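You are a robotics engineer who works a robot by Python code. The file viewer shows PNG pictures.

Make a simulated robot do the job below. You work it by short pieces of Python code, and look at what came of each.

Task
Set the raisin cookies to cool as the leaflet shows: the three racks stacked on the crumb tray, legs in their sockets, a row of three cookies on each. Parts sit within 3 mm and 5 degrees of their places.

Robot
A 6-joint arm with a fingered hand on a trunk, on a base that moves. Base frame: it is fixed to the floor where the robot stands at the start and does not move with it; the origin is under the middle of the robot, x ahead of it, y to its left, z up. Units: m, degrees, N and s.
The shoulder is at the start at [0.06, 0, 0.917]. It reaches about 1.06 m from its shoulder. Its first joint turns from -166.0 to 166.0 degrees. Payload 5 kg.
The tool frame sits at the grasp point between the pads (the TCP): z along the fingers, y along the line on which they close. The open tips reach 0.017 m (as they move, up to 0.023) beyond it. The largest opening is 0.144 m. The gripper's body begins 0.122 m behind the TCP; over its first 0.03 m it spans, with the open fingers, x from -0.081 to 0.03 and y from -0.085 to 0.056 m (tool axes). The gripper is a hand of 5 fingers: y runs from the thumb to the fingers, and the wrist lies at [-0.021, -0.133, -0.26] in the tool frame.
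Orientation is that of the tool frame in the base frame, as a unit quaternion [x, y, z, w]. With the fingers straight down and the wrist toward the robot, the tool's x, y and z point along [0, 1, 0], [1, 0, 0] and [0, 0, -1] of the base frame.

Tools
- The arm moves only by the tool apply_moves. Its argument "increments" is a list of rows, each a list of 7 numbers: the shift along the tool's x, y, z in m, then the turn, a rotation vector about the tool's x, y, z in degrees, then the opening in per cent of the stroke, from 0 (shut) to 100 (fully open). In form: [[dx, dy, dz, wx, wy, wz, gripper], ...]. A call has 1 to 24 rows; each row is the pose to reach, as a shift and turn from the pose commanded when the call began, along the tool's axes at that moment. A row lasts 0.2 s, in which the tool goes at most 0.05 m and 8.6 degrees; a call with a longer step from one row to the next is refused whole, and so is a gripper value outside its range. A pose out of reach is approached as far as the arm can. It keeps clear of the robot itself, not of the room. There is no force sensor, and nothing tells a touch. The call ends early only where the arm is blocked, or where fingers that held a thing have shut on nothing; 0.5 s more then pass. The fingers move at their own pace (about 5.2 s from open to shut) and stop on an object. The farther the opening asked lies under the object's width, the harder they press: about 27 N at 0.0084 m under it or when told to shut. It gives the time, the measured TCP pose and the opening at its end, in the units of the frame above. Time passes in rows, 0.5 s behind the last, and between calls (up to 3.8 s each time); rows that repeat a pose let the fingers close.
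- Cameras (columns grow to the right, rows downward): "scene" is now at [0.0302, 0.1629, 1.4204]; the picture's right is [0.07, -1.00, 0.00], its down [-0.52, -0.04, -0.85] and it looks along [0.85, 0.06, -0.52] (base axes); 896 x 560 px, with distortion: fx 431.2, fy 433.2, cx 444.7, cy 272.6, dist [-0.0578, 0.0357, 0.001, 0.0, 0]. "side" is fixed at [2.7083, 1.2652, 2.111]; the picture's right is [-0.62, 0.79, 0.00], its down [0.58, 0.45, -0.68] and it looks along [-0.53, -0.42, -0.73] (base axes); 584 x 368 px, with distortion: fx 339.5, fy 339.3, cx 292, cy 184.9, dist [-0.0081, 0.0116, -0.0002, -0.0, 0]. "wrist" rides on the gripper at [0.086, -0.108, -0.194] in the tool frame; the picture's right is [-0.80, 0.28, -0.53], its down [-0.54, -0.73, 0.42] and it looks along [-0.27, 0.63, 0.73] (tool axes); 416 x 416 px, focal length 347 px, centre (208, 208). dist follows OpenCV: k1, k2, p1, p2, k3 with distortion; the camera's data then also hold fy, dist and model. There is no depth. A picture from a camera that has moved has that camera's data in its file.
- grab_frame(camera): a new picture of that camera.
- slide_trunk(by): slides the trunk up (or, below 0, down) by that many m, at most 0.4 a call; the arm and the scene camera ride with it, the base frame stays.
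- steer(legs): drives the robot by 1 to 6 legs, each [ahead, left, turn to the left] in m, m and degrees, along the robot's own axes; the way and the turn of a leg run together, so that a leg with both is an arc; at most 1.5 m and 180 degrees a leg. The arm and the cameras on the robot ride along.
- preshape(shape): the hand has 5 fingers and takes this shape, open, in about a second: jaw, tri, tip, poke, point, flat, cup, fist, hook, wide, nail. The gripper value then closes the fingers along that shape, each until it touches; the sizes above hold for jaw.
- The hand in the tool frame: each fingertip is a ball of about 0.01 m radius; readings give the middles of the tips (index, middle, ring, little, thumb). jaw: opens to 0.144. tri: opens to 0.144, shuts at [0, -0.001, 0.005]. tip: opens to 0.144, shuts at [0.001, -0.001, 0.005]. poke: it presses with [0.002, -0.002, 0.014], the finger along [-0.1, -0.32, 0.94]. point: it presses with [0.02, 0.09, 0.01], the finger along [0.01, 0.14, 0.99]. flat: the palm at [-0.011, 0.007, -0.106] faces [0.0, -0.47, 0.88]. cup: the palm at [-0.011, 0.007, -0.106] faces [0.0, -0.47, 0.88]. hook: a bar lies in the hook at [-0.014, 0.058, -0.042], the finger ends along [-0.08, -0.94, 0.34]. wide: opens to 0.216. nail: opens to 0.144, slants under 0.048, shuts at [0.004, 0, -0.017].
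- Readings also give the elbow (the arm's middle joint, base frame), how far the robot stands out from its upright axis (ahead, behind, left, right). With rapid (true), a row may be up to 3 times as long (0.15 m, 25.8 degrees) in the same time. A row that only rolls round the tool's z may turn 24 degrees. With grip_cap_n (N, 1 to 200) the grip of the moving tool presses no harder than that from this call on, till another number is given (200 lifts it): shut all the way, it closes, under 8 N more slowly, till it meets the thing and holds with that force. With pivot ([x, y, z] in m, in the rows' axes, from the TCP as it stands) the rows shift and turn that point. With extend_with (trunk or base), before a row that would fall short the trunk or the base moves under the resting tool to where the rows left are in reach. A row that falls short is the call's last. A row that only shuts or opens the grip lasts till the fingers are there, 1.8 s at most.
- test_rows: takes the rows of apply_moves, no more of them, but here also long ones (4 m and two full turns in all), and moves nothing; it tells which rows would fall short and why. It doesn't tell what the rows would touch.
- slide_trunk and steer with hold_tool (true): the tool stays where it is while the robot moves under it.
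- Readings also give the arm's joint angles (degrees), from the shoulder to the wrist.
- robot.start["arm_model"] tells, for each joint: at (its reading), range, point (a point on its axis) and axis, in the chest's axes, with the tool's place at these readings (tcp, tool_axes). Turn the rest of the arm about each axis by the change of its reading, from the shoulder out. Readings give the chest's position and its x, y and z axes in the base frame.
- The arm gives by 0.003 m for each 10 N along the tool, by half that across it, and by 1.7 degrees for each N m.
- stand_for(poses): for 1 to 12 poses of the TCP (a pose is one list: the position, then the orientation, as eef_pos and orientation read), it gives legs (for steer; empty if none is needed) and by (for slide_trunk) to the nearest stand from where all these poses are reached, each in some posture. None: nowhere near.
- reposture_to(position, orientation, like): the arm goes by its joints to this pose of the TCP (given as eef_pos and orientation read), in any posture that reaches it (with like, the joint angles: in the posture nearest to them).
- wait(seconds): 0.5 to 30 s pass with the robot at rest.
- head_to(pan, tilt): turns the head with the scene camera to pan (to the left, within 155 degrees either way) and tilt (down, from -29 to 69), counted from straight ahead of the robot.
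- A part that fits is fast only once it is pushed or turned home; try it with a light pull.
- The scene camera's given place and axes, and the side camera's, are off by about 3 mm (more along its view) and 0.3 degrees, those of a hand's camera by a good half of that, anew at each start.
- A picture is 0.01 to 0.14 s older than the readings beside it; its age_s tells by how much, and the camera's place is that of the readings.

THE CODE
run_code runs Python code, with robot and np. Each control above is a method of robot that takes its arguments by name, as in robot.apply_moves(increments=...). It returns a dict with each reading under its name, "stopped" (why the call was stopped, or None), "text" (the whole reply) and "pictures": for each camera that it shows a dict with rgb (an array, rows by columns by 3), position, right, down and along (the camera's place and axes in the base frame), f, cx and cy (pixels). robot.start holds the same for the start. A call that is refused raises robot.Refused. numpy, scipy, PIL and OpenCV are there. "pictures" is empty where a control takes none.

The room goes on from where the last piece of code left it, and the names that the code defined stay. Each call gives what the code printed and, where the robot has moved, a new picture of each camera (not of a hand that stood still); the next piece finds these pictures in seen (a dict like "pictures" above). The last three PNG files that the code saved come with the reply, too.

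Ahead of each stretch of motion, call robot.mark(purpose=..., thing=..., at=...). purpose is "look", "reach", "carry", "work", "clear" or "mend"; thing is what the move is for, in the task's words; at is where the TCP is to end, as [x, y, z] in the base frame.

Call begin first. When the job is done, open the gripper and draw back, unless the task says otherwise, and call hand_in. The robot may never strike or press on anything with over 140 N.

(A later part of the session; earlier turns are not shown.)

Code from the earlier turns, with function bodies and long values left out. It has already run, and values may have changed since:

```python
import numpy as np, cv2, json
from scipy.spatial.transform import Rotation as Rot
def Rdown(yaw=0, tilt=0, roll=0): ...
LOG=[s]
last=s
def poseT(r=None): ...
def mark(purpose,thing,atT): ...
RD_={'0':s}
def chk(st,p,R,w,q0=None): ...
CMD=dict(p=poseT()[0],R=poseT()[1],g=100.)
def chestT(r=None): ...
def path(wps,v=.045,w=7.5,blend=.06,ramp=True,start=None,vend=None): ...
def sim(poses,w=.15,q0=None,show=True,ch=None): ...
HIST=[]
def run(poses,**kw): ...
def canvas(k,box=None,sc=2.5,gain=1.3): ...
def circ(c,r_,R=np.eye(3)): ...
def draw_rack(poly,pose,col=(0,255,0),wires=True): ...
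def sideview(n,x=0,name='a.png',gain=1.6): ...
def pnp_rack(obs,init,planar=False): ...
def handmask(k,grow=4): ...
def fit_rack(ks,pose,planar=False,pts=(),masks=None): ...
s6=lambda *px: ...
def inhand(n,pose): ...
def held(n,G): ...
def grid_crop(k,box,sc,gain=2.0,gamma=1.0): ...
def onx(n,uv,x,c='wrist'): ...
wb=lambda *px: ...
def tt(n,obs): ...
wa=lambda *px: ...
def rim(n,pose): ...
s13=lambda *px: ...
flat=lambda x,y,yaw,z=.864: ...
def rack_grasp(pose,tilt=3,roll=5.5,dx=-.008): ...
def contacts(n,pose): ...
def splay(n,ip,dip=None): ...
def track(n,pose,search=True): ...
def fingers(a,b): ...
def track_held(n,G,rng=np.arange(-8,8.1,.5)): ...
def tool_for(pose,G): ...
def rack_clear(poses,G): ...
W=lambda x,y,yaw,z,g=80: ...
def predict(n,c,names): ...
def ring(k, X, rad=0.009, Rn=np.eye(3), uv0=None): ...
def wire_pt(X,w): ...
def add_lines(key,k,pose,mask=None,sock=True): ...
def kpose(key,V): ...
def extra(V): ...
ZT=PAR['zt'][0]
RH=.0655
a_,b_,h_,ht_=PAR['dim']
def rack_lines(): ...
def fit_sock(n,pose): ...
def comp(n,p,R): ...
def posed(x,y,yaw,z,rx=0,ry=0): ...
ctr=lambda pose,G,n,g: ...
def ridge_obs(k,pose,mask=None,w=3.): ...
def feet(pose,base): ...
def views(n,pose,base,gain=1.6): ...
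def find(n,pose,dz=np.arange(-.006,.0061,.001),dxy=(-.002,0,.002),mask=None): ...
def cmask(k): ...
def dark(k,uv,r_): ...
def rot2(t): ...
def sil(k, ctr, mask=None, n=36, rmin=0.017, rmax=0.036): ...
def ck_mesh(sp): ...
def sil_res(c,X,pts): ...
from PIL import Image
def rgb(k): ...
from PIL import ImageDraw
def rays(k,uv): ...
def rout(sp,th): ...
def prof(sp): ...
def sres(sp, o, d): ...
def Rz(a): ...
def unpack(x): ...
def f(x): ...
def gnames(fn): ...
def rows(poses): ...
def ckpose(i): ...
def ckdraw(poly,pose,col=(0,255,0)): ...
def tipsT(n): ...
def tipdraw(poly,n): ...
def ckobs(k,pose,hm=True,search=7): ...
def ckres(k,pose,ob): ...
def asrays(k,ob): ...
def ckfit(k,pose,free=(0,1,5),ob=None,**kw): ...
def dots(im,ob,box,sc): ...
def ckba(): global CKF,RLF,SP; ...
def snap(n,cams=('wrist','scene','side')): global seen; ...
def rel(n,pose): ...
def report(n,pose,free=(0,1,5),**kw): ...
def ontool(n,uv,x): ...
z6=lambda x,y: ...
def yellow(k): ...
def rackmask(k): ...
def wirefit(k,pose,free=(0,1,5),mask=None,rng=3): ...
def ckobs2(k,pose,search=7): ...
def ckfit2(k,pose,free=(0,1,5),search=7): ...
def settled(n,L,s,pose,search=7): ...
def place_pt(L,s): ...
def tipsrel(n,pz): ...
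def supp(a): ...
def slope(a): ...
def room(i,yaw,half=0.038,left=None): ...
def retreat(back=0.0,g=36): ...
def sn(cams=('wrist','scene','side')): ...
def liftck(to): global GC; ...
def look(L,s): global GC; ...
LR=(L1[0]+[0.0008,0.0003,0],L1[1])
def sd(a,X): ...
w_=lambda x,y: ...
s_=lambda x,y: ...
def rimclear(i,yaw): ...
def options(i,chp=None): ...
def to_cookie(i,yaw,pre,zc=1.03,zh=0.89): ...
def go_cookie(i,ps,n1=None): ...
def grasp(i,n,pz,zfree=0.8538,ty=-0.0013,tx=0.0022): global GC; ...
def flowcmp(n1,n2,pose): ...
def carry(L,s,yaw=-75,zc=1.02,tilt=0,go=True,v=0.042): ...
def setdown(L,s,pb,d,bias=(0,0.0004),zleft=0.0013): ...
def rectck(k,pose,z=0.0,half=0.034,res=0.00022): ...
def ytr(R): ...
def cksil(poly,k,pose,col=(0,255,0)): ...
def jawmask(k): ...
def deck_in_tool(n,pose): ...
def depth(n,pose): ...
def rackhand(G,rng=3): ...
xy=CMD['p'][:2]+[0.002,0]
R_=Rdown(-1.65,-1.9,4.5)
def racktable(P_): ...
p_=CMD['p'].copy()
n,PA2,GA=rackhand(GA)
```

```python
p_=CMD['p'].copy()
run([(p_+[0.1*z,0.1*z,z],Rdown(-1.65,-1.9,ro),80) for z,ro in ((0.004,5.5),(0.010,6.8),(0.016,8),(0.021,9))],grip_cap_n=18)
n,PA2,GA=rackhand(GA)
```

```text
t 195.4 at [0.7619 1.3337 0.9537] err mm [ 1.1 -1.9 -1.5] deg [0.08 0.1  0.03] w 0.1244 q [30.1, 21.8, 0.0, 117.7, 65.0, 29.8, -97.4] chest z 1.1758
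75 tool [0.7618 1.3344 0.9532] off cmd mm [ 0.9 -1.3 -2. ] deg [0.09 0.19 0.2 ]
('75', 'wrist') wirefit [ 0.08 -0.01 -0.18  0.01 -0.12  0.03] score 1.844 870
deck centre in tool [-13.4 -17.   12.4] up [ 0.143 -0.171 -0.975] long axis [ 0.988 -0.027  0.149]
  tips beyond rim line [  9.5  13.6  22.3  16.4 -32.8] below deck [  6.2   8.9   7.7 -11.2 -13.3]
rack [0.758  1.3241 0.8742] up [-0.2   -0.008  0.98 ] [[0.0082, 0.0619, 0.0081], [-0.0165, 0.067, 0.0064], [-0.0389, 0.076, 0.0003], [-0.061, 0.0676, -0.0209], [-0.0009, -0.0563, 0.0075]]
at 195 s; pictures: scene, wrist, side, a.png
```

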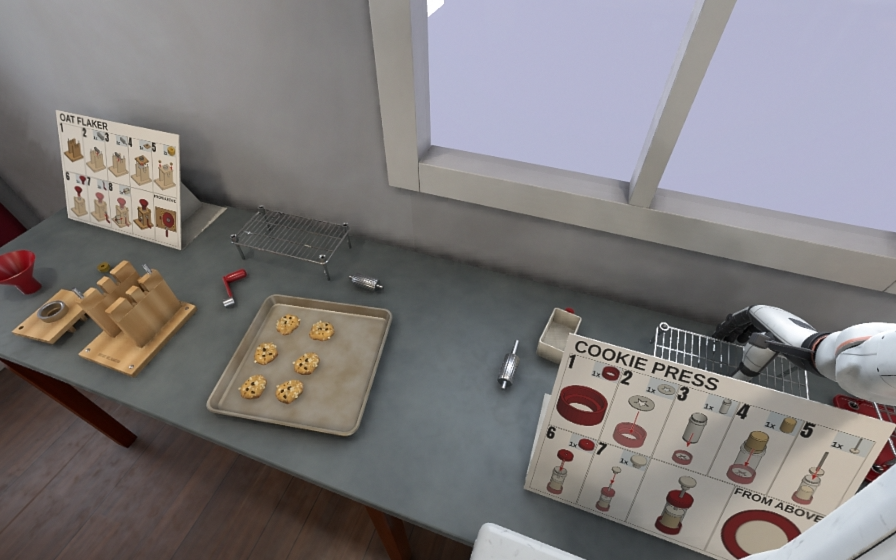

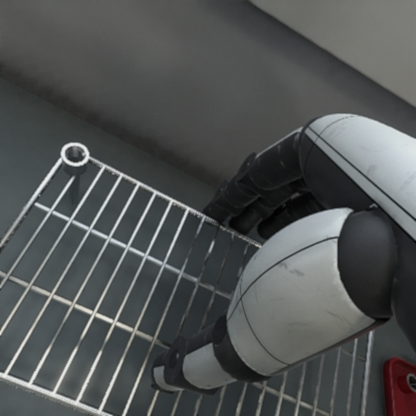

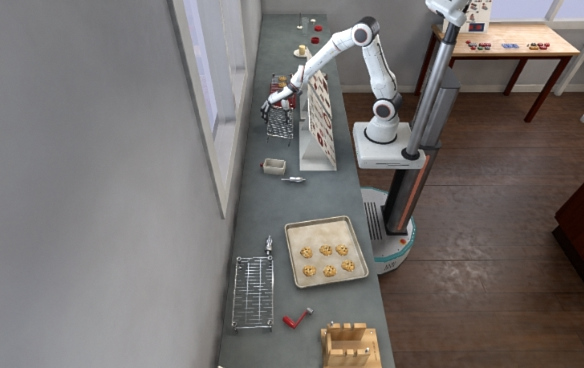

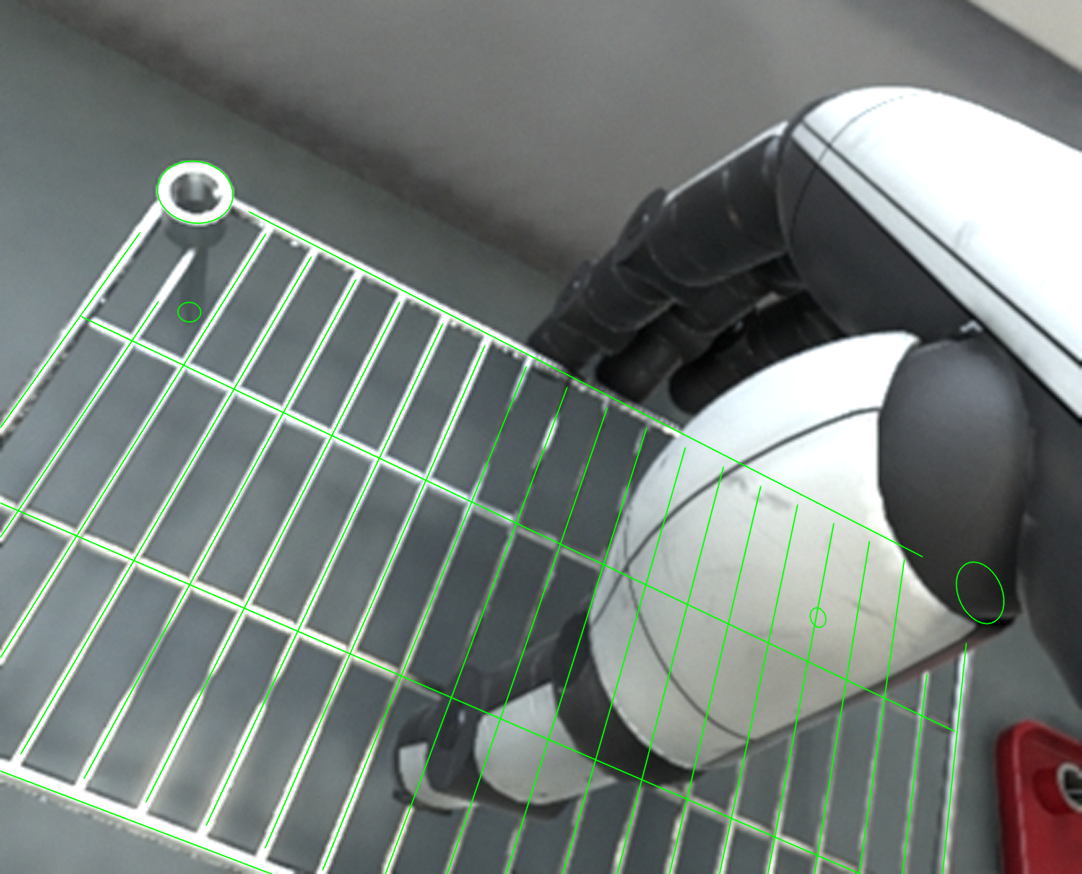

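```python
hs={h[2]['t']:h for h in HIST}
for r in LOG:
    if 23<r['t']<72 or r['t']>186:
        p,R=poseT(r); h=hs.get(r['t'])
        print(r['t'],r.get('shape'),np.round(p,4),'cmdz',None if h is None else np.round(h[0][1:],4),ytr(R),r['grip_width'],np.round(np.array(r['fingertips'])[:,1:]*1e3).astype(int).tolist())
names=['32','68','26','27','31','71','73','74','9','10','75','8']
ts=[]
for q in names:
    a=rgb((q,'wrist')).astype(float); a=(255*np.clip(a/150,0,1)**0.7).astype(np.uint8)
    t=Image.fromarray(a).crop((130,336,210,416)).resize((400,400),Image.BICUBIC); ImageDraw.Draw(t).text((3,3),q+str(RD_[q]['fingertips'][4]),fill=(255,255,0)); ts.append(np.array(t))
Image.fromarray(np.vstack([np.hstack(ts[j:j+4]) for j in (0,4,8)])).save('a.png')
```

```text
23.6 wide [0.6563 1.85   0.9819] cmdz [1.8511 0.981 ] [91.8  6.3 -0. ] 0.1736 [[96, -5], [96, -4], [97, -9], [94, -36], [-97, -6]]
26.4 wide [0.6573 1.8557 0.9411] cmdz [1.8511 0.928 ] [91.9 -0.  -0.4] 0.1368 [[82, 5], [86, 3], [78, 0], [76, -24], [-66, 6]]
27.9 wide [0.6331 1.8687 0.959 ] cmdz [1.8687 0.958 ] [91.8  3.3 -0. ] 0.1707 [[97, -4], [97, -4], [97, -10], [86, -31], [-96, -4]]
29.1 wide [0.6328 1.8611 0.9274] cmdz [1.8625 0.9268] [90.2  3.2 -0. ] 0.1643 [[90, -1], [92, -1], [93, -6], [87, -31], [-93, -3]]
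30.4 wide [0.6346 1.8628 0.9287] cmdz [1.8625 0.9268] [90.1  3.2 -0. ] 0.1429 [[82, 5], [79, 6], [80, 1], [77, -24], [-82, 3]]
31.3 wide [0.6319 1.8628 0.9685] cmdz [1.8625 0.9668] [90.1  3.1 -0.1] 0.1304 [[72, 7], [73, 6], [75, 0], [76, -25], [-67, 6]]
33.5 wide [0.6376 1.8393 0.9234] cmdz [1.8404 0.922 ] [89.1  0.5 -0.1] 0.1707 [[95, -4], [97, -3], [97, -8], [90, -34], [-95, -5]]
35.1 wide [0.6367 1.8408 0.9232] cmdz [1.8404 0.922 ] [89.1  0.6 -0.2] 0.138 [[82, 4], [77, 6], [80, 0], [73, -23], [-84, 2]]
36.3 wide [0.6366 1.841  0.9506] cmdz [1.8404 0.947 ] [88.9  0.3 -0.4] 0.129 [[65, 9], [66, 6], [74, 1], [71, -22], [-54, 8]]
39.1 wide [0.6326 1.8152 0.9558] cmdz [1.8147 0.955 ] [88.4  1.7  0.1] 0.1879 [[103, -11], [104, -10], [104, -15], [97, -39], [-106, -10]]
40.3 wide [0.6309 1.8096 0.9191] cmdz [1.8101 0.92  ] [88.4  3.1 -0. ] 0.1879 [[103, -11], [104, -10], [104, -15], [97, -39], [-106, -10]]
42.1 wide [0.6312 1.8094 0.9192] cmdz [1.8101 0.92  ] [88.4  3.  -0.1] 0.1523 [[98, -7], [75, 4], [90, -3], [80, -26], [-82, 2]]
42.6 wide [0.6312 1.8093 0.9192] cmdz None [88.4  3.1 -0.2] 0.1526 [[98, -7], [75, 4], [90, -3], [80, -26], [-82, 2]]
44.6 wide [0.6309 1.7922 0.9405] cmdz [1.7913 0.9395] [88.   3.   5.6] 0.1871 [[104, -12], [103, -8], [103, -14], [99, -42], [-104, -9]]
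46.9 wide [0.6305 1.7917 0.943 ] cmdz [1.7913 0.9395] [88.1  2.3  5.4] 0.1625 [[86, 1], [93, -1], [92, -4], [89, -32], [-83, 0]]
48.6 wide [0.6322 1.8011 0.9229] cmdz [1.7997 0.9217] [88.   3.   5.4] 0.1625 [[92, -1], [91, 1], [92, -4], [89, -32], [-92, -3]]
51.1 wide [0.6321 1.8011 0.9232] cmdz [1.7997 0.9217] [88.   3.1  5.3] 0.1451 [[87, 2], [81, 7], [85, -1], [78, -24], [-83, 3]]
54.0 wide [0.6224 1.8455 0.9965] cmdz [1.845 0.995] [88.3 15.1  0. ] 0.1689 [[95, -3], [94, -2], [95, -7], [92, -35], [-95, -4]]
55.6 hook [0.6223 1.8453 0.9961] cmdz None [88.3 15.   0.1] 0.0398 [[47, -23], [55, -14], [48, -21], [34, -39], [70, -61]]
56.5 jaw [0.6224 1.8452 0.996 ] cmdz None [88.4 15.1  0.1] 0.1366 [[82, 4], [81, 5], [78, 0], [79, -26], [-78, 5]]
58.4 jaw [0.6339 1.7978 0.9578] cmdz [1.7967 0.956 ] [88.3 -1.5  2.8] 0.1307 [[76, 6], [75, 6], [76, 0], [75, -24], [-77, 4]]
60.0 jaw [0.6345 1.8    0.9349] cmdz [1.7967 0.9245] [88.3 -4.2  2.4] 0.129 [[78, 5], [80, 4], [76, 0], [75, -24], [-75, 4]]
61.4 jaw [0.6323 1.7965 0.9435] cmdz [1.7967 0.9415] [88.4 -1.6  3. ] 0.1352 [[80, 5], [79, 6], [78, 0], [76, -25], [-81, 3]]
62.9 jaw [0.6332 1.7996 0.9256] cmdz [1.7987 0.9225] [88.3 -3.1  3. ] 0.1351 [[82, 4], [81, 5], [82, 0], [76, -25], [-83, 2]]
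63.6 jaw [0.633  1.7968 0.9266] cmdz [1.7987 0.9225] [88.3 -3.1  3.1] 0.1376 [[83, 4], [81, 5], [82, 0], [71, -23], [-83, 4]]
64.4 jaw [0.6319 1.7987 0.9294] cmdz [1.7987 0.9295] [88.2 -2.9  3.1] 0.1374 [[82, 4], [81, 6], [82, 0], [71, -23], [-83, 4]]
65.5 jaw [0.6326 1.7977 0.9368] cmdz [1.7987 0.9375] [88.3 -2.9  3. ] 0.1374 [[82, 5], [81, 6], [82, 0], [71, -23], [-83, 4]]
66.2 jaw [0.633  1.7976 0.9299] cmdz [1.7987 0.9265] [88.2 -3.   3. ] 0.1375 [[82, 4], [81, 6], [82, 0], [71, -23], [-83, 4]]
67.5 jaw [0.6329 1.7991 0.9248] cmdz [1.7987 0.9185] [88.3 -0.6  4. ] 0.1422 [[83, 4], [80, 5], [81, 0], [71, -23], [-84, 2]]
68.9 jaw [0.6318 1.7984 0.9305] cmdz [1.7987 0.9305] [88.3  0.1  3.9] 0.1376 [[83, 4], [80, 6], [81, 0], [71, -23], [-82, 3]]
70.0 jaw [0.6336 1.7985 0.9494] cmdz [1.7987 0.9475] [88.3 -0.1  3.9] 0.1364 [[82, 4], [79, 6], [81, 0], [71, -23], [-82, 3]]
71.7 jaw [0.6719 1.8378 0.9521] cmdz [1.8384 0.9503] [79.6 -1.5  8.7] 0.1363 [[82, 4], [79, 6], [81, 0], [71, -23], [-82, 3]]
186.5 jaw [0.7584 1.3332 0.9559] cmdz [1.3339 0.957 ] [-1.8  0.3  4.6] 0.1357 [[79, 6], [79, 6], [80, 0], [79, -26], [-80, 4]]
188.3 jaw [0.7614 1.3331 0.9235] cmdz [1.3335 0.9212] [-1.8 -0.1  4.7] 0.1346 [[81, 5], [79, 6], [77, 0], [72, -23], [-86, 0]]
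189.2 jaw [0.7581 1.3352 0.9229] cmdz [1.3335 0.9209] [-1.7 -0.7  4.8] 0.1361 [[83, 5], [79, 6], [78, 0], [72, -23], [-86, 0]]
191.1 jaw [0.7559 1.3331 0.9288] cmdz [1.3335 0.9319] [-1.7 -0.6  5. ] 0.1353 [[81, 5], [77, 6], [78, 0], [72, -23], [-84, 3]]
192.4 jaw [0.7583 1.3338 0.9227] cmdz [1.3335 0.9212] [-1.6 -1.9  4.8] 0.1424 [[82, 4], [78, 6], [80, 0], [74, -24], [-86, 1]]
193.0 jaw [0.7588 1.3338 0.9231] cmdz [1.3335 0.9212] [-1.8 -2.4  5. ] 0.1351 [[82, 4], [77, 6], [80, 1], [74, -24], [-85, 1]]
194.1 jaw [0.7593 1.3339 0.932 ] cmdz [1.3335 0.9342] [-1.8 -1.8  4.8] 0.135 [[79, 4], [77, 6], [79, 2], [74, -24], [-86, 3]]
195.4 jaw [0.7619 1.3337 0.9537] cmdz [1.3356 0.9552] [-1.6 -1.8  9.1] 0.1244 [[62, 8], [67, 6], [76, 0], [68, -21], [-56, 8]]
at 195 s; pictures: a.png
```

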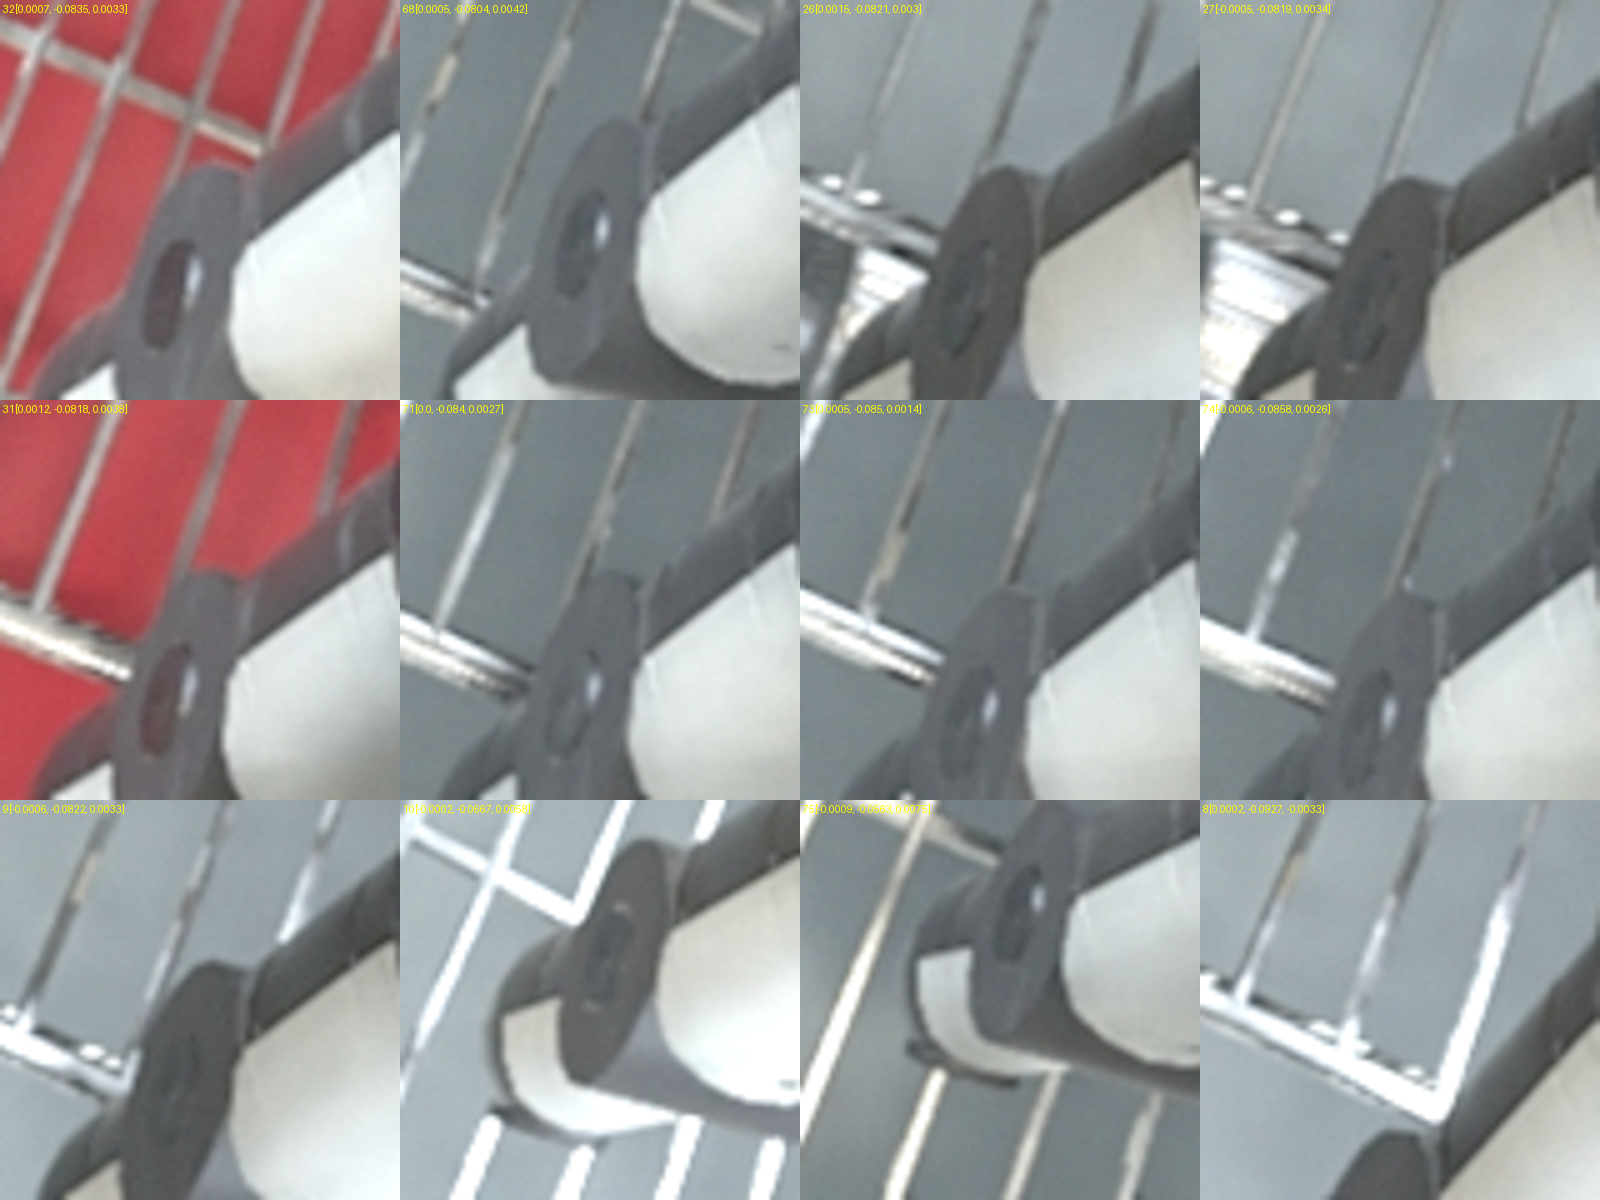

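```python
J={'32':(170,295),'68':(183,245),'26':(168,298),'27':(170,305),'31':(167,300),'71':(175,307),'73':(170,322),'74':(168,326),'9':(177,292),'10':(207,155),'75':(220,112)}
for q,u in J.items():
    t=np.array(RD_[q]['fingertips'][4])*1e3; j=ontool(q,np.array(u)/5+[129.5,335.5],0.0005+0.0125)
    print(q,t,np.round(j,1),'len %.1f slant %.1f'%(np.hypot(t[1]-j[1],t[2]-j[2]),np.degrees(np.arctan2(j[1]-t[1],t[2]-j[2]))))
ts=[]
for q in ('68','73','74','75'):
    t=Image.fromarray(np.clip(rgb((q,'side'))*1.5,0,255).astype(np.uint8)).crop((256,88,302,134)).resize((690,690),Image.LANCZOS); ts.append(np.array(t))
Image.fromarray(np.vstack([np.hstack(ts[:2]),np.hstack(ts[2:])])).save('a.png')
print(robot.start.keys()); print({k_:v for k_,v in robot.start.items() if k_ not in('pictures','arm_model','text')})
```

```text
32 [  0.7 -83.5   3.3] [ 13.  -74.9 -23.8] len 28.4 slant 17.7
68 [  0.5 -80.4   4.2] [ 13.  -70.3 -22.8] len 28.8 slant 20.5
26 [  1.5 -82.1   3. ] [ 13.  -75.1 -23.5] len 27.4 slant 14.7
27 [ -0.5 -81.9   3.4] [ 13.  -75.8 -24.5] len 28.6 slant 12.4
31 [  1.2 -81.8   3.8] [ 13.  -75.3 -23.5] len 28.0 slant 13.4
71 [  0.  -84.    2.7] [ 13.  -76.  -25.7] len 29.5 slant 15.7
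73 [  0.5 -85.    1.4] [ 13.  -77.3 -25.8] len 28.2 slant 15.9
74 [ -0.6 -85.8   2.6] [ 13.  -77.6 -25.6] len 29.4 slant 16.2
9 [ -0.6 -82.2   3.3] [ 13.  -74.6 -25.1] len 29.4 slant 14.9
10 [ -0.2 -66.7   5.8] [ 13.  -61.6 -21.2] len 27.4 slant 10.7
75 [ -0.9 -56.3   7.5] [ 13.  -57.2 -20.7] len 28.2 slant -1.9
dict_keys(['stopped', 'text', 't', 'eef_pos', 'orientation', 'grip_width', 'shape', 'fingertips', 'joint angles', 'elbow', 'trunk travel left (down, up)', 'robot x, y, heading', 'stands out', 'chest position', 'chest axes', 'head pan, tilt', 'pictures', 'arm_model'])
{'stopped': None, 't': 0.0, 'eef_pos': [0.534, 0.0617, 1.0309], 'orientation': [0.707, 0.708, 0.0, -0.001], 'grip_width': 0.1439, 'shape': 'jaw', 'fingertips': [[0.0088, 0.0815, 0.005], [-0.0159, 0.0822, 0.0062], [-0.0388, 0.0829, 0.0001], [-0.061, 0.0805, -0.0263], [0.0005, -0.083, 0.003]], 'joint angles': [-6.7, -17.3, 0.0, 109.3, -21.3, 60.0, -7.5], 'elbow': [-0.0061, -0.009, 1.2659], 'trunk travel left (down, up)': [-0.326, 0.264], 'robot x, y, heading': [0.0004, 0.0024, 0.0], 'stands out': [0.643, 0.319, 0.319, 0.319], 'chest position': [0.0003, 0.0011, 0.9158], 'chest axes': [[1.0, 0.0, -0.0004], [0.0, 1.0, -0.0005], [0.0004, 0.0005, 1.0]], 'head pan, tilt': [4.0, 31.5]}
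at 195 s; pictures: a.png
```

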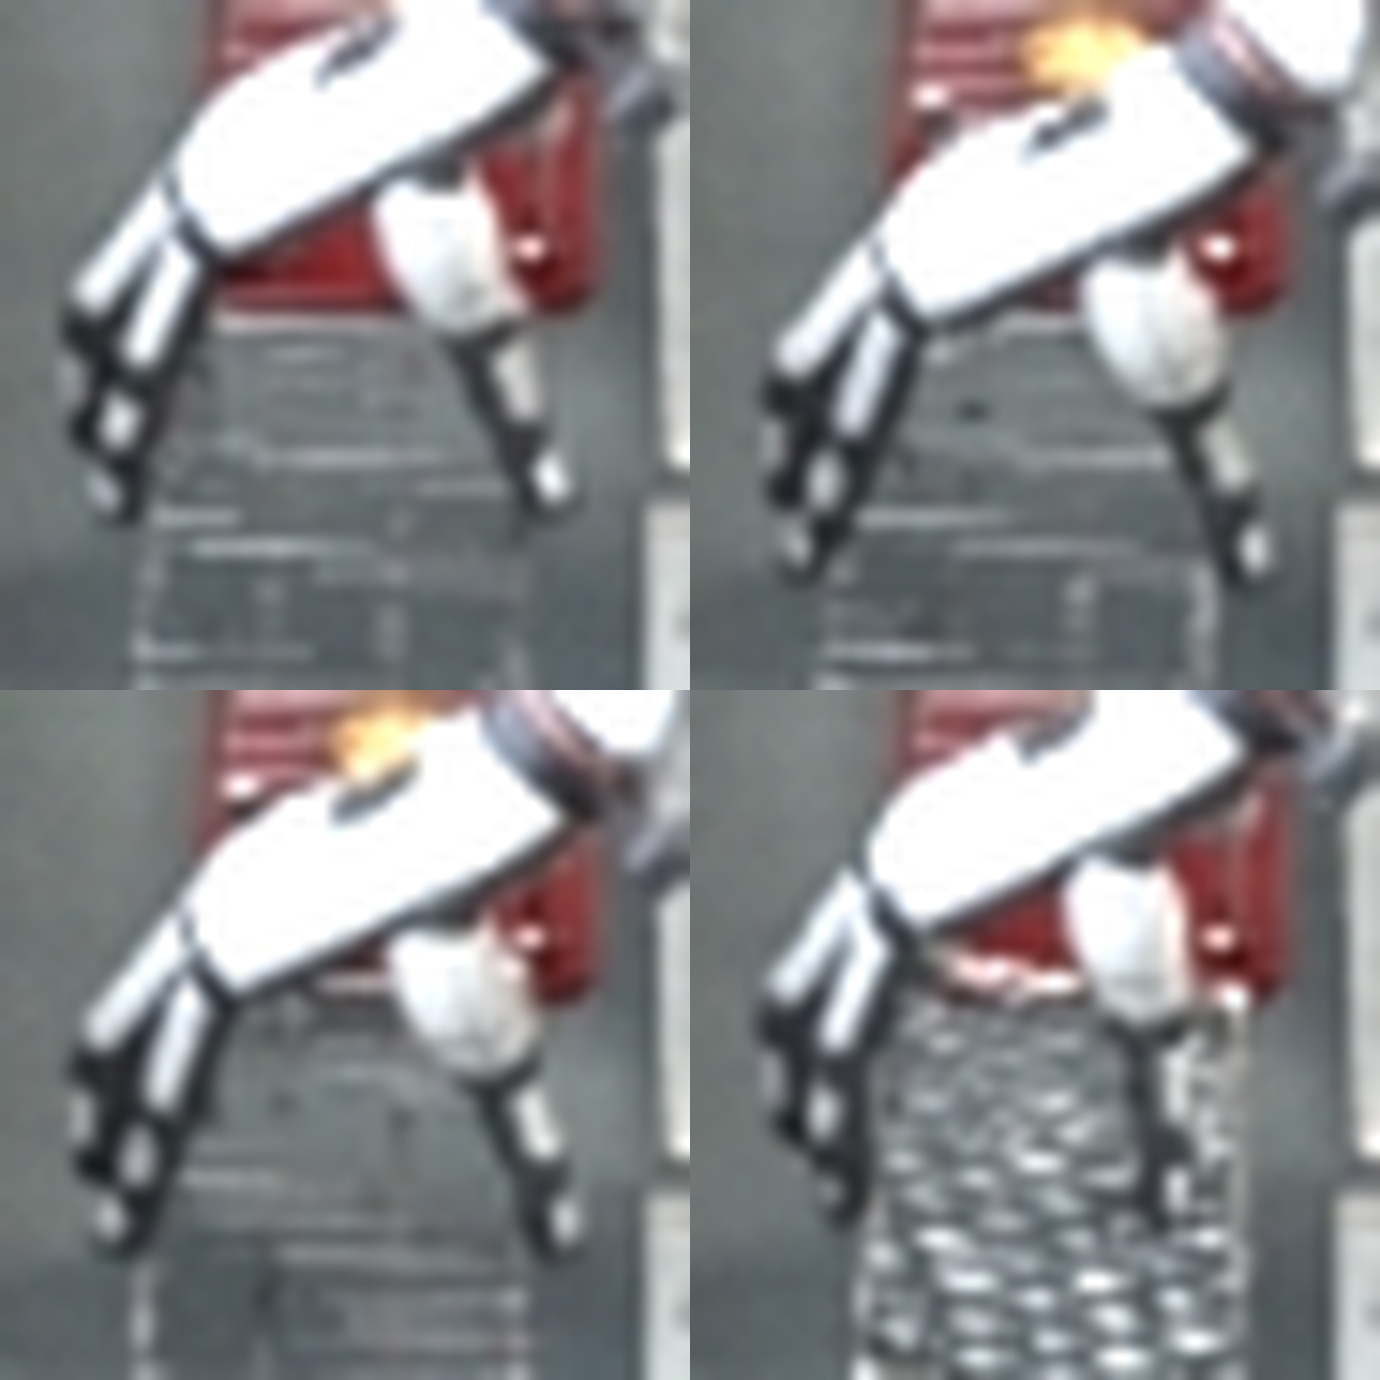

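```python
q0=np.array(last['joint angles'])
for tilt in (-5,-6.5,-8):
    for X_ in (0.76,0.78,0.80,0.82,0.835):
        z=0.9267+0.0045-0.005-0.083*np.sin(np.radians(-tilt))+0.001
        print(tilt,X_,round(z,4),chk(chestT()[0],np.array([X_,1.334,z]),Rdown(-1.65,tilt,5),0.15,q0=q0))
for tilt in (-6.5,-8):
    for roll in (5,15): print('tower',tilt,roll,chk(chestT()[0],np.array([0.742,0.95,0.994]),Rdown(0.4,tilt,roll),0.15,q0=np.array([50,50,0,60,20,70,-80.])))
print(PA2)
```

```text
-5 0.76 0.92 (array([  30.,   24.,    0.,  122.,   91.,   26., -124.]), 0.0, [(-0.006, 'pressleaf', 17), (0.033, 'gus2', 50)])
-5 0.78 0.92 (array([  28.,   26.,    0.,  119.,   89.,   25., -120.]), 0.0, [(-0.007, 'pressleaf', 31), (0.037, 'gus2', 50)])
-5 0.8 0.92 (array([  27.,   28.,    0.,  115.,   87.,   24., -116.]), 0.0, [(0.003, 'pressleaf', 49), (0.038, 'wall', 125)])
-5 0.82 0.92 (array([  26.,   30.,    0.,  112.,   84.,   23., -112.]), 0.0, [(0.018, 'wall', 125), (0.021, 'pressleaf', 48)])
-5 0.835 0.92 (array([  25.,   31.,    0.,  109.,   81.,   23., -108.]), 0.0, [(0.003, 'wall', 125), (0.037, 'pressleaf', 48)])
-6.5 0.76 0.9178 (array([  30.,   24.,    0.,  123.,   96.,   27., -130.]), 0.0, [(-0.013, 'pressleaf', 17), (0.027, 'gus2', 50)])
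-6.5 0.78 0.9178 (array([  29.,   26.,    0.,  120.,   95.,   26., -127.]), 0.0, [(-0.008, 'pressleaf', 31), (0.03, 'gus2', 50)])
-6.5 0.8 0.9178 (array([  28.,   28.,    0.,  116.,   93.,   25., -123.]), 0.0, [(-0.005, 'pressleaf', 48), (0.04, 'gus2', 49)])
-6.5 0.82 0.9178 (array([  27.,   30.,    0.,  113.,   91.,   24., -119.]), 0.0, [(0.012, 'pressleaf', 48), (0.02, 'wall', 125)])
-6.5 0.835 0.9178 (array([  26.,   32.,    0.,  110.,   88.,   23., -116.]), 0.0, [(0.005, 'wall', 125), (0.026, 'pressleaf', 47)])
-8 0.76 0.9156 (array([  30.,   25.,    0.,  124.,  101.,   29., -136.]), 0.0, [(-0.02, 'pressleaf', 18), (0.022, 'gus2', 70)])
-8 0.78 0.9156 (array([  29.,   26.,    0.,  121.,  100.,   28., -133.]), 0.0, [(-0.016, 'pressleaf', 17), (0.023, 'gus2', 50)])
-8 0.8 0.9156 (array([  28.,   28.,    0.,  117.,   98.,   26., -130.]), 0.0, [(-0.005, 'pressleaf', 48), (0.031, 'gus2', 49)])
-8 0.82 0.9156 (array([  27.,   30.,    0.,  114.,   97.,   25., -126.]), 0.0, [(0.002, 'pressleaf', 47), (0.021, 'wall', 121)])
-8 0.835 0.9156 (array([  26.,   32.,    0.,  111.,   95.,   25., -123.]), 0.0, [(0.006, 'wall', 121), (0.017, 'pressleaf', 47)])
tower -6.5 5 (array([  59.,   55.,    0.,   57.,   29.,   68., -100.]), 0.0, [(0.035, 'towerleaf', 21), (0.048, 'gus1', 111)])
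tower -6.5 15 (array([ 61.,  66.,   0.,  38.,  23.,  85., -96.]), 0.0, [(0.029, 'towerleaf', 20), (0.048, 'gus1', 111)])
tower -8 5 (array([  60.,   54.,    0.,   58.,   32.,   67., -102.]), 0.0, [(0.03, 'towerleaf', 21), (0.048, 'gus1', 111)])
tower -8 15 (array([ 61.,  65.,   0.,  40.,  25.,  84., -97.]), 0.0, [(0.024, 'towerleaf', 20), (0.048, 'gus1', 111)])
(array([0.758 , 1.3241, 0.8742]), array([[ 0.9797, -0.0016, -0.2002],
       [ 0.    ,  1.    , -0.0079],
       [ 0.2002,  0.0078,  0.9797]]))
at 195 s; pictures: none, as the robot has not moved
```

```python
piv=PA2[0]+PA2[1]@np.array([-b_,0,0]); ax=PA2[1][:,1].copy(); ax[2]=0; ax/=np.linalg.norm(ax); print(piv)
ps=[]
for a in (3,7,10,11.3):
    Q=Rot.from_rotvec(ax*a,degrees=True).as_matrix(); ps.append((piv+Q@(CMD['p']-piv),Q@CMD['R'],80))
Pf=(piv+Q@(PA2[0]-piv),Q@PA2[1]); print(Pf, ps[-1][0], ytr(ps[-1][1]))
p,R,g=ps[-1]
for j in range(1,7): ps.append((p-R[:,1]*0.010*max(0,j-2)/4+[0,0,0.002*min(j,2)/2],R,100))
sim(ps,0.15,show=False)
mark('mend','rack',ps[-1][0]); run(ps)
n,PA2,GA=racktable(flat(Pf[0][0],Pf[0][1],np.degrees(np.arctan2(Pf[1][1,0],Pf[1][0,0])),ZT))
im,poly=canvas((n,'wrist'),(0,80,416,416),2.6,1.5); draw_rack(poly,PA2); Image.fromarray(im).save('a.png')
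```

```text
[0.6982 1.3241 0.8619]
(array([0.7592, 1.3241, 0.8622]), array([[ 1.    , -0.0001, -0.0044],
       [ 0.    ,  1.    , -0.0076],
       [ 0.0044,  0.0076,  1.    ]])) [0.7779 1.3357 0.9411] [-1.7  9.4  8.7]
rows 10 min clear (0.035, 'pressleaf', 32, 0) max joint step 13.1 ik err 0.0 end q [ 27.  26.   0. 108.  31.  33. -63.]
t 198.7 at [0.7708 1.3364 0.9425] err mm [ 2.8  0.4 -2.3] deg [ 0.28 -0.23 -0.23] w 0.1359 q [26.6, 26.6, 0.0, 107.9, 32.0, 33.2, -63.4] chest z 1.1758
76 tool [0.77   1.3371 0.9441] off cmd mm [ 1.9  1.2 -0.6] deg [ 0.2  -0.08 -0.15]
('76', 'wrist') wirefit [-5.21  0.51  0.62] score 1.538 900
('76', 'wrist') wirefit [-2.64 -0.09  1.71  0.52 -0.13  0.  ] score 1.895 882
[0.7545 1.3246 0.8612]
deck centre in tool [-15.9 -12.1  17.4] up [ 0.152 -0.162 -0.975] long axis [ 0.986 -0.042  0.161]
  tips beyond rim line [25.6 24.3 25.1 24.4 -2.8] below deck [ -2.1   2.9   1.6 -20.7 -28.6]
[0.752  1.3251 0.8625]
deck centre in tool [-15.9 -14.9  16.5] up [ 0.143 -0.164 -0.976] long axis [ 0.987 -0.043  0.152]
  tips beyond rim line [28.3 26.9 27.8 27.  -5.5] below deck [ -0.3   4.4   2.9 -19.6 -27.3]
[[0.0093, 0.0811, 0.0037], [-0.0161, 0.0816, 0.0047], [-0.0385, 0.0832, -0.0003], [-0.0608, 0.0799, -0.0261], [-0.0001, -0.0836, 0.0024]]
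at 200 s; pictures: scene, wrist, side, a.png
```

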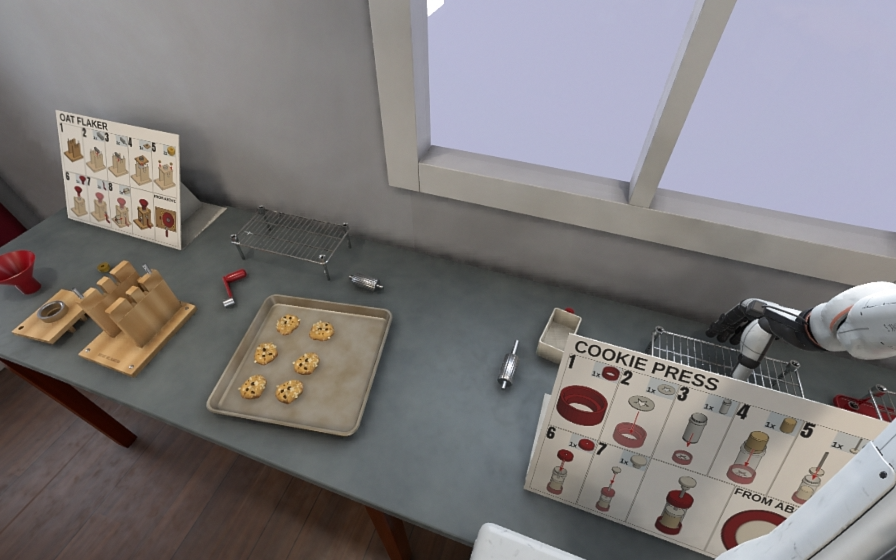

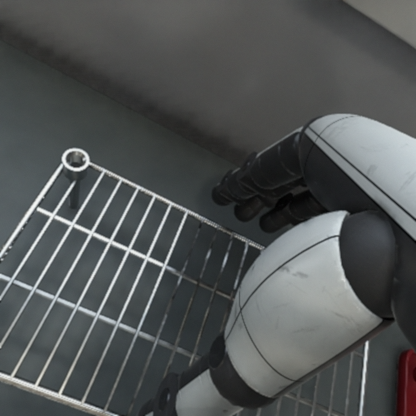

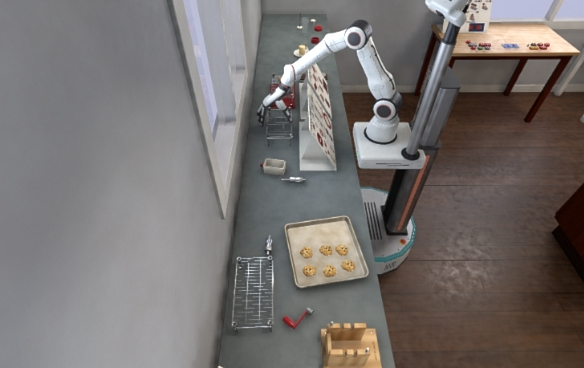

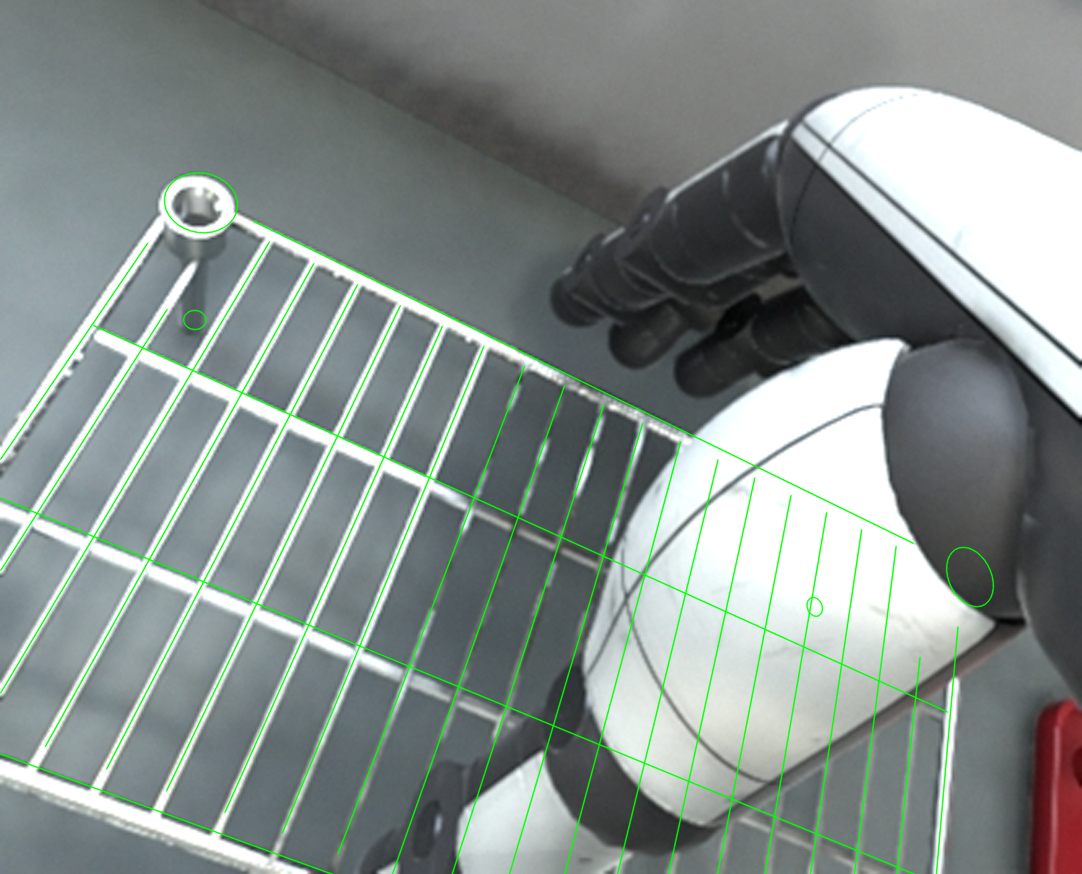

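```python
def yawof(P_): return np.degrees(np.arctan2(P_[1][1,0],P_[1][0,0]))
k=(n,'wrist'); PA2=wirefit(k,flat(0.7525,1.3248,yawof(PA2),ZT+0.0007),mask=jawmask(k),rng=2); print(PA2[0],yawof(PA2))
JT=np.array([[0.0088,0.0817,0.0045],[-0.016,0.082,0.0057],[-0.039,0.083,0.0],[-0.061,0.080,-0.0263],[0.0004,-0.0834,0.003]])
def straddle(P_,tilt,roll,dm=0.005,beyond=0.0112,xc=-0.012,show=True):
    R=Rdown(yawof(P_),tilt,roll); c=P_[0]+[0,0,RH]; ex,ey=P_[1][:,0],P_[1][:,1]
    A=np.array([ex,[0,0,1],R[:,0]]); m=R@JT[1]
    p=np.linalg.solve(A,[ex@c+0.07+beyond-ex@m,c[2]-dm-m[2],R[:,0]@c-xc])
    t=(p+JT@R.T-P_[0])@P_[1]
    if show: print(np.round(p,4),'beyond',np.round((np.abs(t[:,0])-0.07)*1e3,1),'depth',np.round((RH-t[:,2])*1e3,1),'along',np.round(t[:,1]*1e3))
    return p,R
def shifted(P_,dx): return (P_[0]+[dx,0,0],P_[1])
off=np.array([0.0018,0,-0.0015]); DX=0.820-PA2[0][0]
W_=[straddle(PA2,6,10,beyond=0.016),straddle(PA2,2.5,11.5),straddle(PA2,0,12),straddle(shifted(PA2,0.4*DX),-1.5,12),straddle(shifted(PA2,0.75*DX),-3.5,12),straddle(shifted(PA2,DX),-6.5,12)]
ps=path([(p-off,R,100) for p,R in W_],v=0.012,w=1.6,blend=0.005)
sim([(p+off,R,g) for p,R,g in ps],0.15)
```

```text
('76', 'wrist') wirefit [-0.35 -0.24 -0.02] score 1.832 875
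[0.7521 1.3246 0.8619] 0.6080223289290069
[0.7574 1.3346 0.9393] beyond [16.3 16.  17.2 16.5  7.9] depth [ -0.5   5.    3.5 -18.8 -17.8] along [ 19.  -5. -28. -55.  11.]
[0.7517 1.3353 0.9348] beyond [11.2 11.2 12.2 10.2 13.8] depth [ -1.1   5.    4.  -17.5  -8.1] along [ 20.  -4. -27. -54.  12.]
[0.7512 1.336  0.9313] beyond [10.9 11.2 12.2  9.2 14.2] depth [ -1.3   5.    4.2 -16.9  -1.1] along [ 21.  -3. -27. -54.  12.]
[0.7782 1.3364 0.9292] beyond [10.7 11.2 12.2  8.6 14.3] depth [ -1.3   5.    4.2 -16.9   3.3] along [ 21.  -3. -26. -53.  13.]
[0.8017 1.337  0.9263] beyond [10.5 11.2 12.1  7.9 14.3] depth [ -1.3   5.    4.1 -16.8   9.1] along [ 22.  -2. -26. -53.  14.]
[0.8186 1.3379 0.922 ] beyond [10.2 11.2 12.1  6.7 13.8] depth [ -1.3   5.    4.1 -16.6  17.7] along [ 23.  -1. -25. -52.  14.]
0 [0.767 1.336 0.942] [ 27.  26.   0. 108.  34.  33. -66.] 0.0 (0.053, 'gus2', 111)
1 [0.763 1.335 0.941] [ 28.  26.   0. 110.  38.  33. -72.] 0.0 (0.048, 'gus2', 111)
2 [0.758 1.335 0.939] [ 29.  26.   0. 111.  43.  33. -77.] 0.0 (0.039, 'pressleaf', 32)
3 [0.755 1.335 0.938] [ 30.  25.   0. 113.  47.  33. -83.] 0.0 (0.03, 'pressleaf', 32)
4 [0.753 1.335 0.936] [ 31.  25.   0. 114.  52.  34. -88.] 0.0 (0.022, 'pressleaf', 32)
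5 [0.752 1.336 0.934] [ 31.  25.   0. 115.  57.  34. -93.] 0.0 (0.015, 'pressleaf', 32)
6 [0.752 1.336 0.932] [ 32.  25.   0. 116.  62.  34. -98.] 0.0 (0.011, 'pressleaf', 32)
7 [0.762 1.336 0.93 ] [  31.   26.    0.  115.   63.   34. -100.] 0.0 (0.006, 'pressleaf', 31)
8 [0.774 1.336 0.93 ] [  31.   28.    0.  114.   65.   34. -100.] 0.0 (0.006, 'pressleaf', 31)
9 [0.786 1.337 0.928] [  30.   29.    0.  112.   66.   34. -101.] 0.0 (0.009, 'pressleaf', 50)
10 [0.797 1.337 0.927] [  30.   30.    0.  111.   68.   34. -103.] 0.0 (0.014, 'pressleaf', 50)
11 [0.807 1.337 0.925] [  30.   31.    0.  110.   72.   34. -106.] 0.0 (0.016, 'pressleaf', 49)
12 [0.815 1.338 0.923] [  29.   32.    0.  110.   75.   34. -109.] 0.0 (0.015, 'pressleaf', 48)
13 [0.819 1.338 0.922] [  29.   32.    0.  110.   77.   34. -111.] 0.0 (0.014, 'pressleaf', 48)
rows 14 min clear (0.006, 'pressleaf', 31, 7) max joint step 5.7 ik err 0.0 end q [  29.   32.    0.  110.   77.   34. -111.]
at 200 s; pictures: none, as the robot has not moved
```

```python
mark('mend','rack',ps[-1][0]); run(ps,grip_cap_n=27)
n,PA2,GA=racktable(shifted(PA2,DX))
im,poly=canvas((n,'wrist'),(0,80,416,416),2.6,1.5); draw_rack(poly,PA2); Image.fromarray(im).save('a.png')
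```

```text
t 203.8 at [0.8186 1.3381 0.9214] err mm [ 1.8  0.2 -2.1] deg [0.35 0.4  0.25] w 0.1319 q [29.6, 32.3, 0.0, 109.6, 76.0, 34.6, -110.5] chest z 1.1758
77 tool [0.817  1.3365 0.9207] off cmd mm [ 0.2 -1.4 -2.7] deg [0.3  0.39 0.05]
('77', 'wrist') wirefit [-1.81  0.42 -0.02] score 1.492 910
('77', 'wrist') wirefit [ 0.41  0.06 -1.05  0.25  0.87  0.1 ] score 1.556 913
[0.8182 1.325  0.8619]
deck centre in tool [-9.9  1.8 -8.8] up [ 0.212  0.107 -0.971] long axis [0.977 0.001 0.213]
  tips beyond rim line [12.2 10.9 12.5  7.1 12.3] below deck [  0.7   6.    5.7 -14.3  16.8]
[0.8176 1.3253 0.8606]
deck centre in tool [-10.1   2.1  -7.5] up [ 0.207  0.122 -0.971] long axis [ 0.978 -0.001  0.209]
  tips beyond rim line [11.7 10.5 12.1  6.3 12.5] below deck [ -1.8   3.4   3.  -17.   16.9]
[[0.0075, 0.0834, 0.0046], [-0.0161, 0.0816, 0.0047], [-0.0385, 0.0832, -0.0003], [-0.0608, 0.0799, -0.0261], [0.0014, -0.0819, 0.0018]]
at 205 s; pictures: scene, wrist, side, a.png
```

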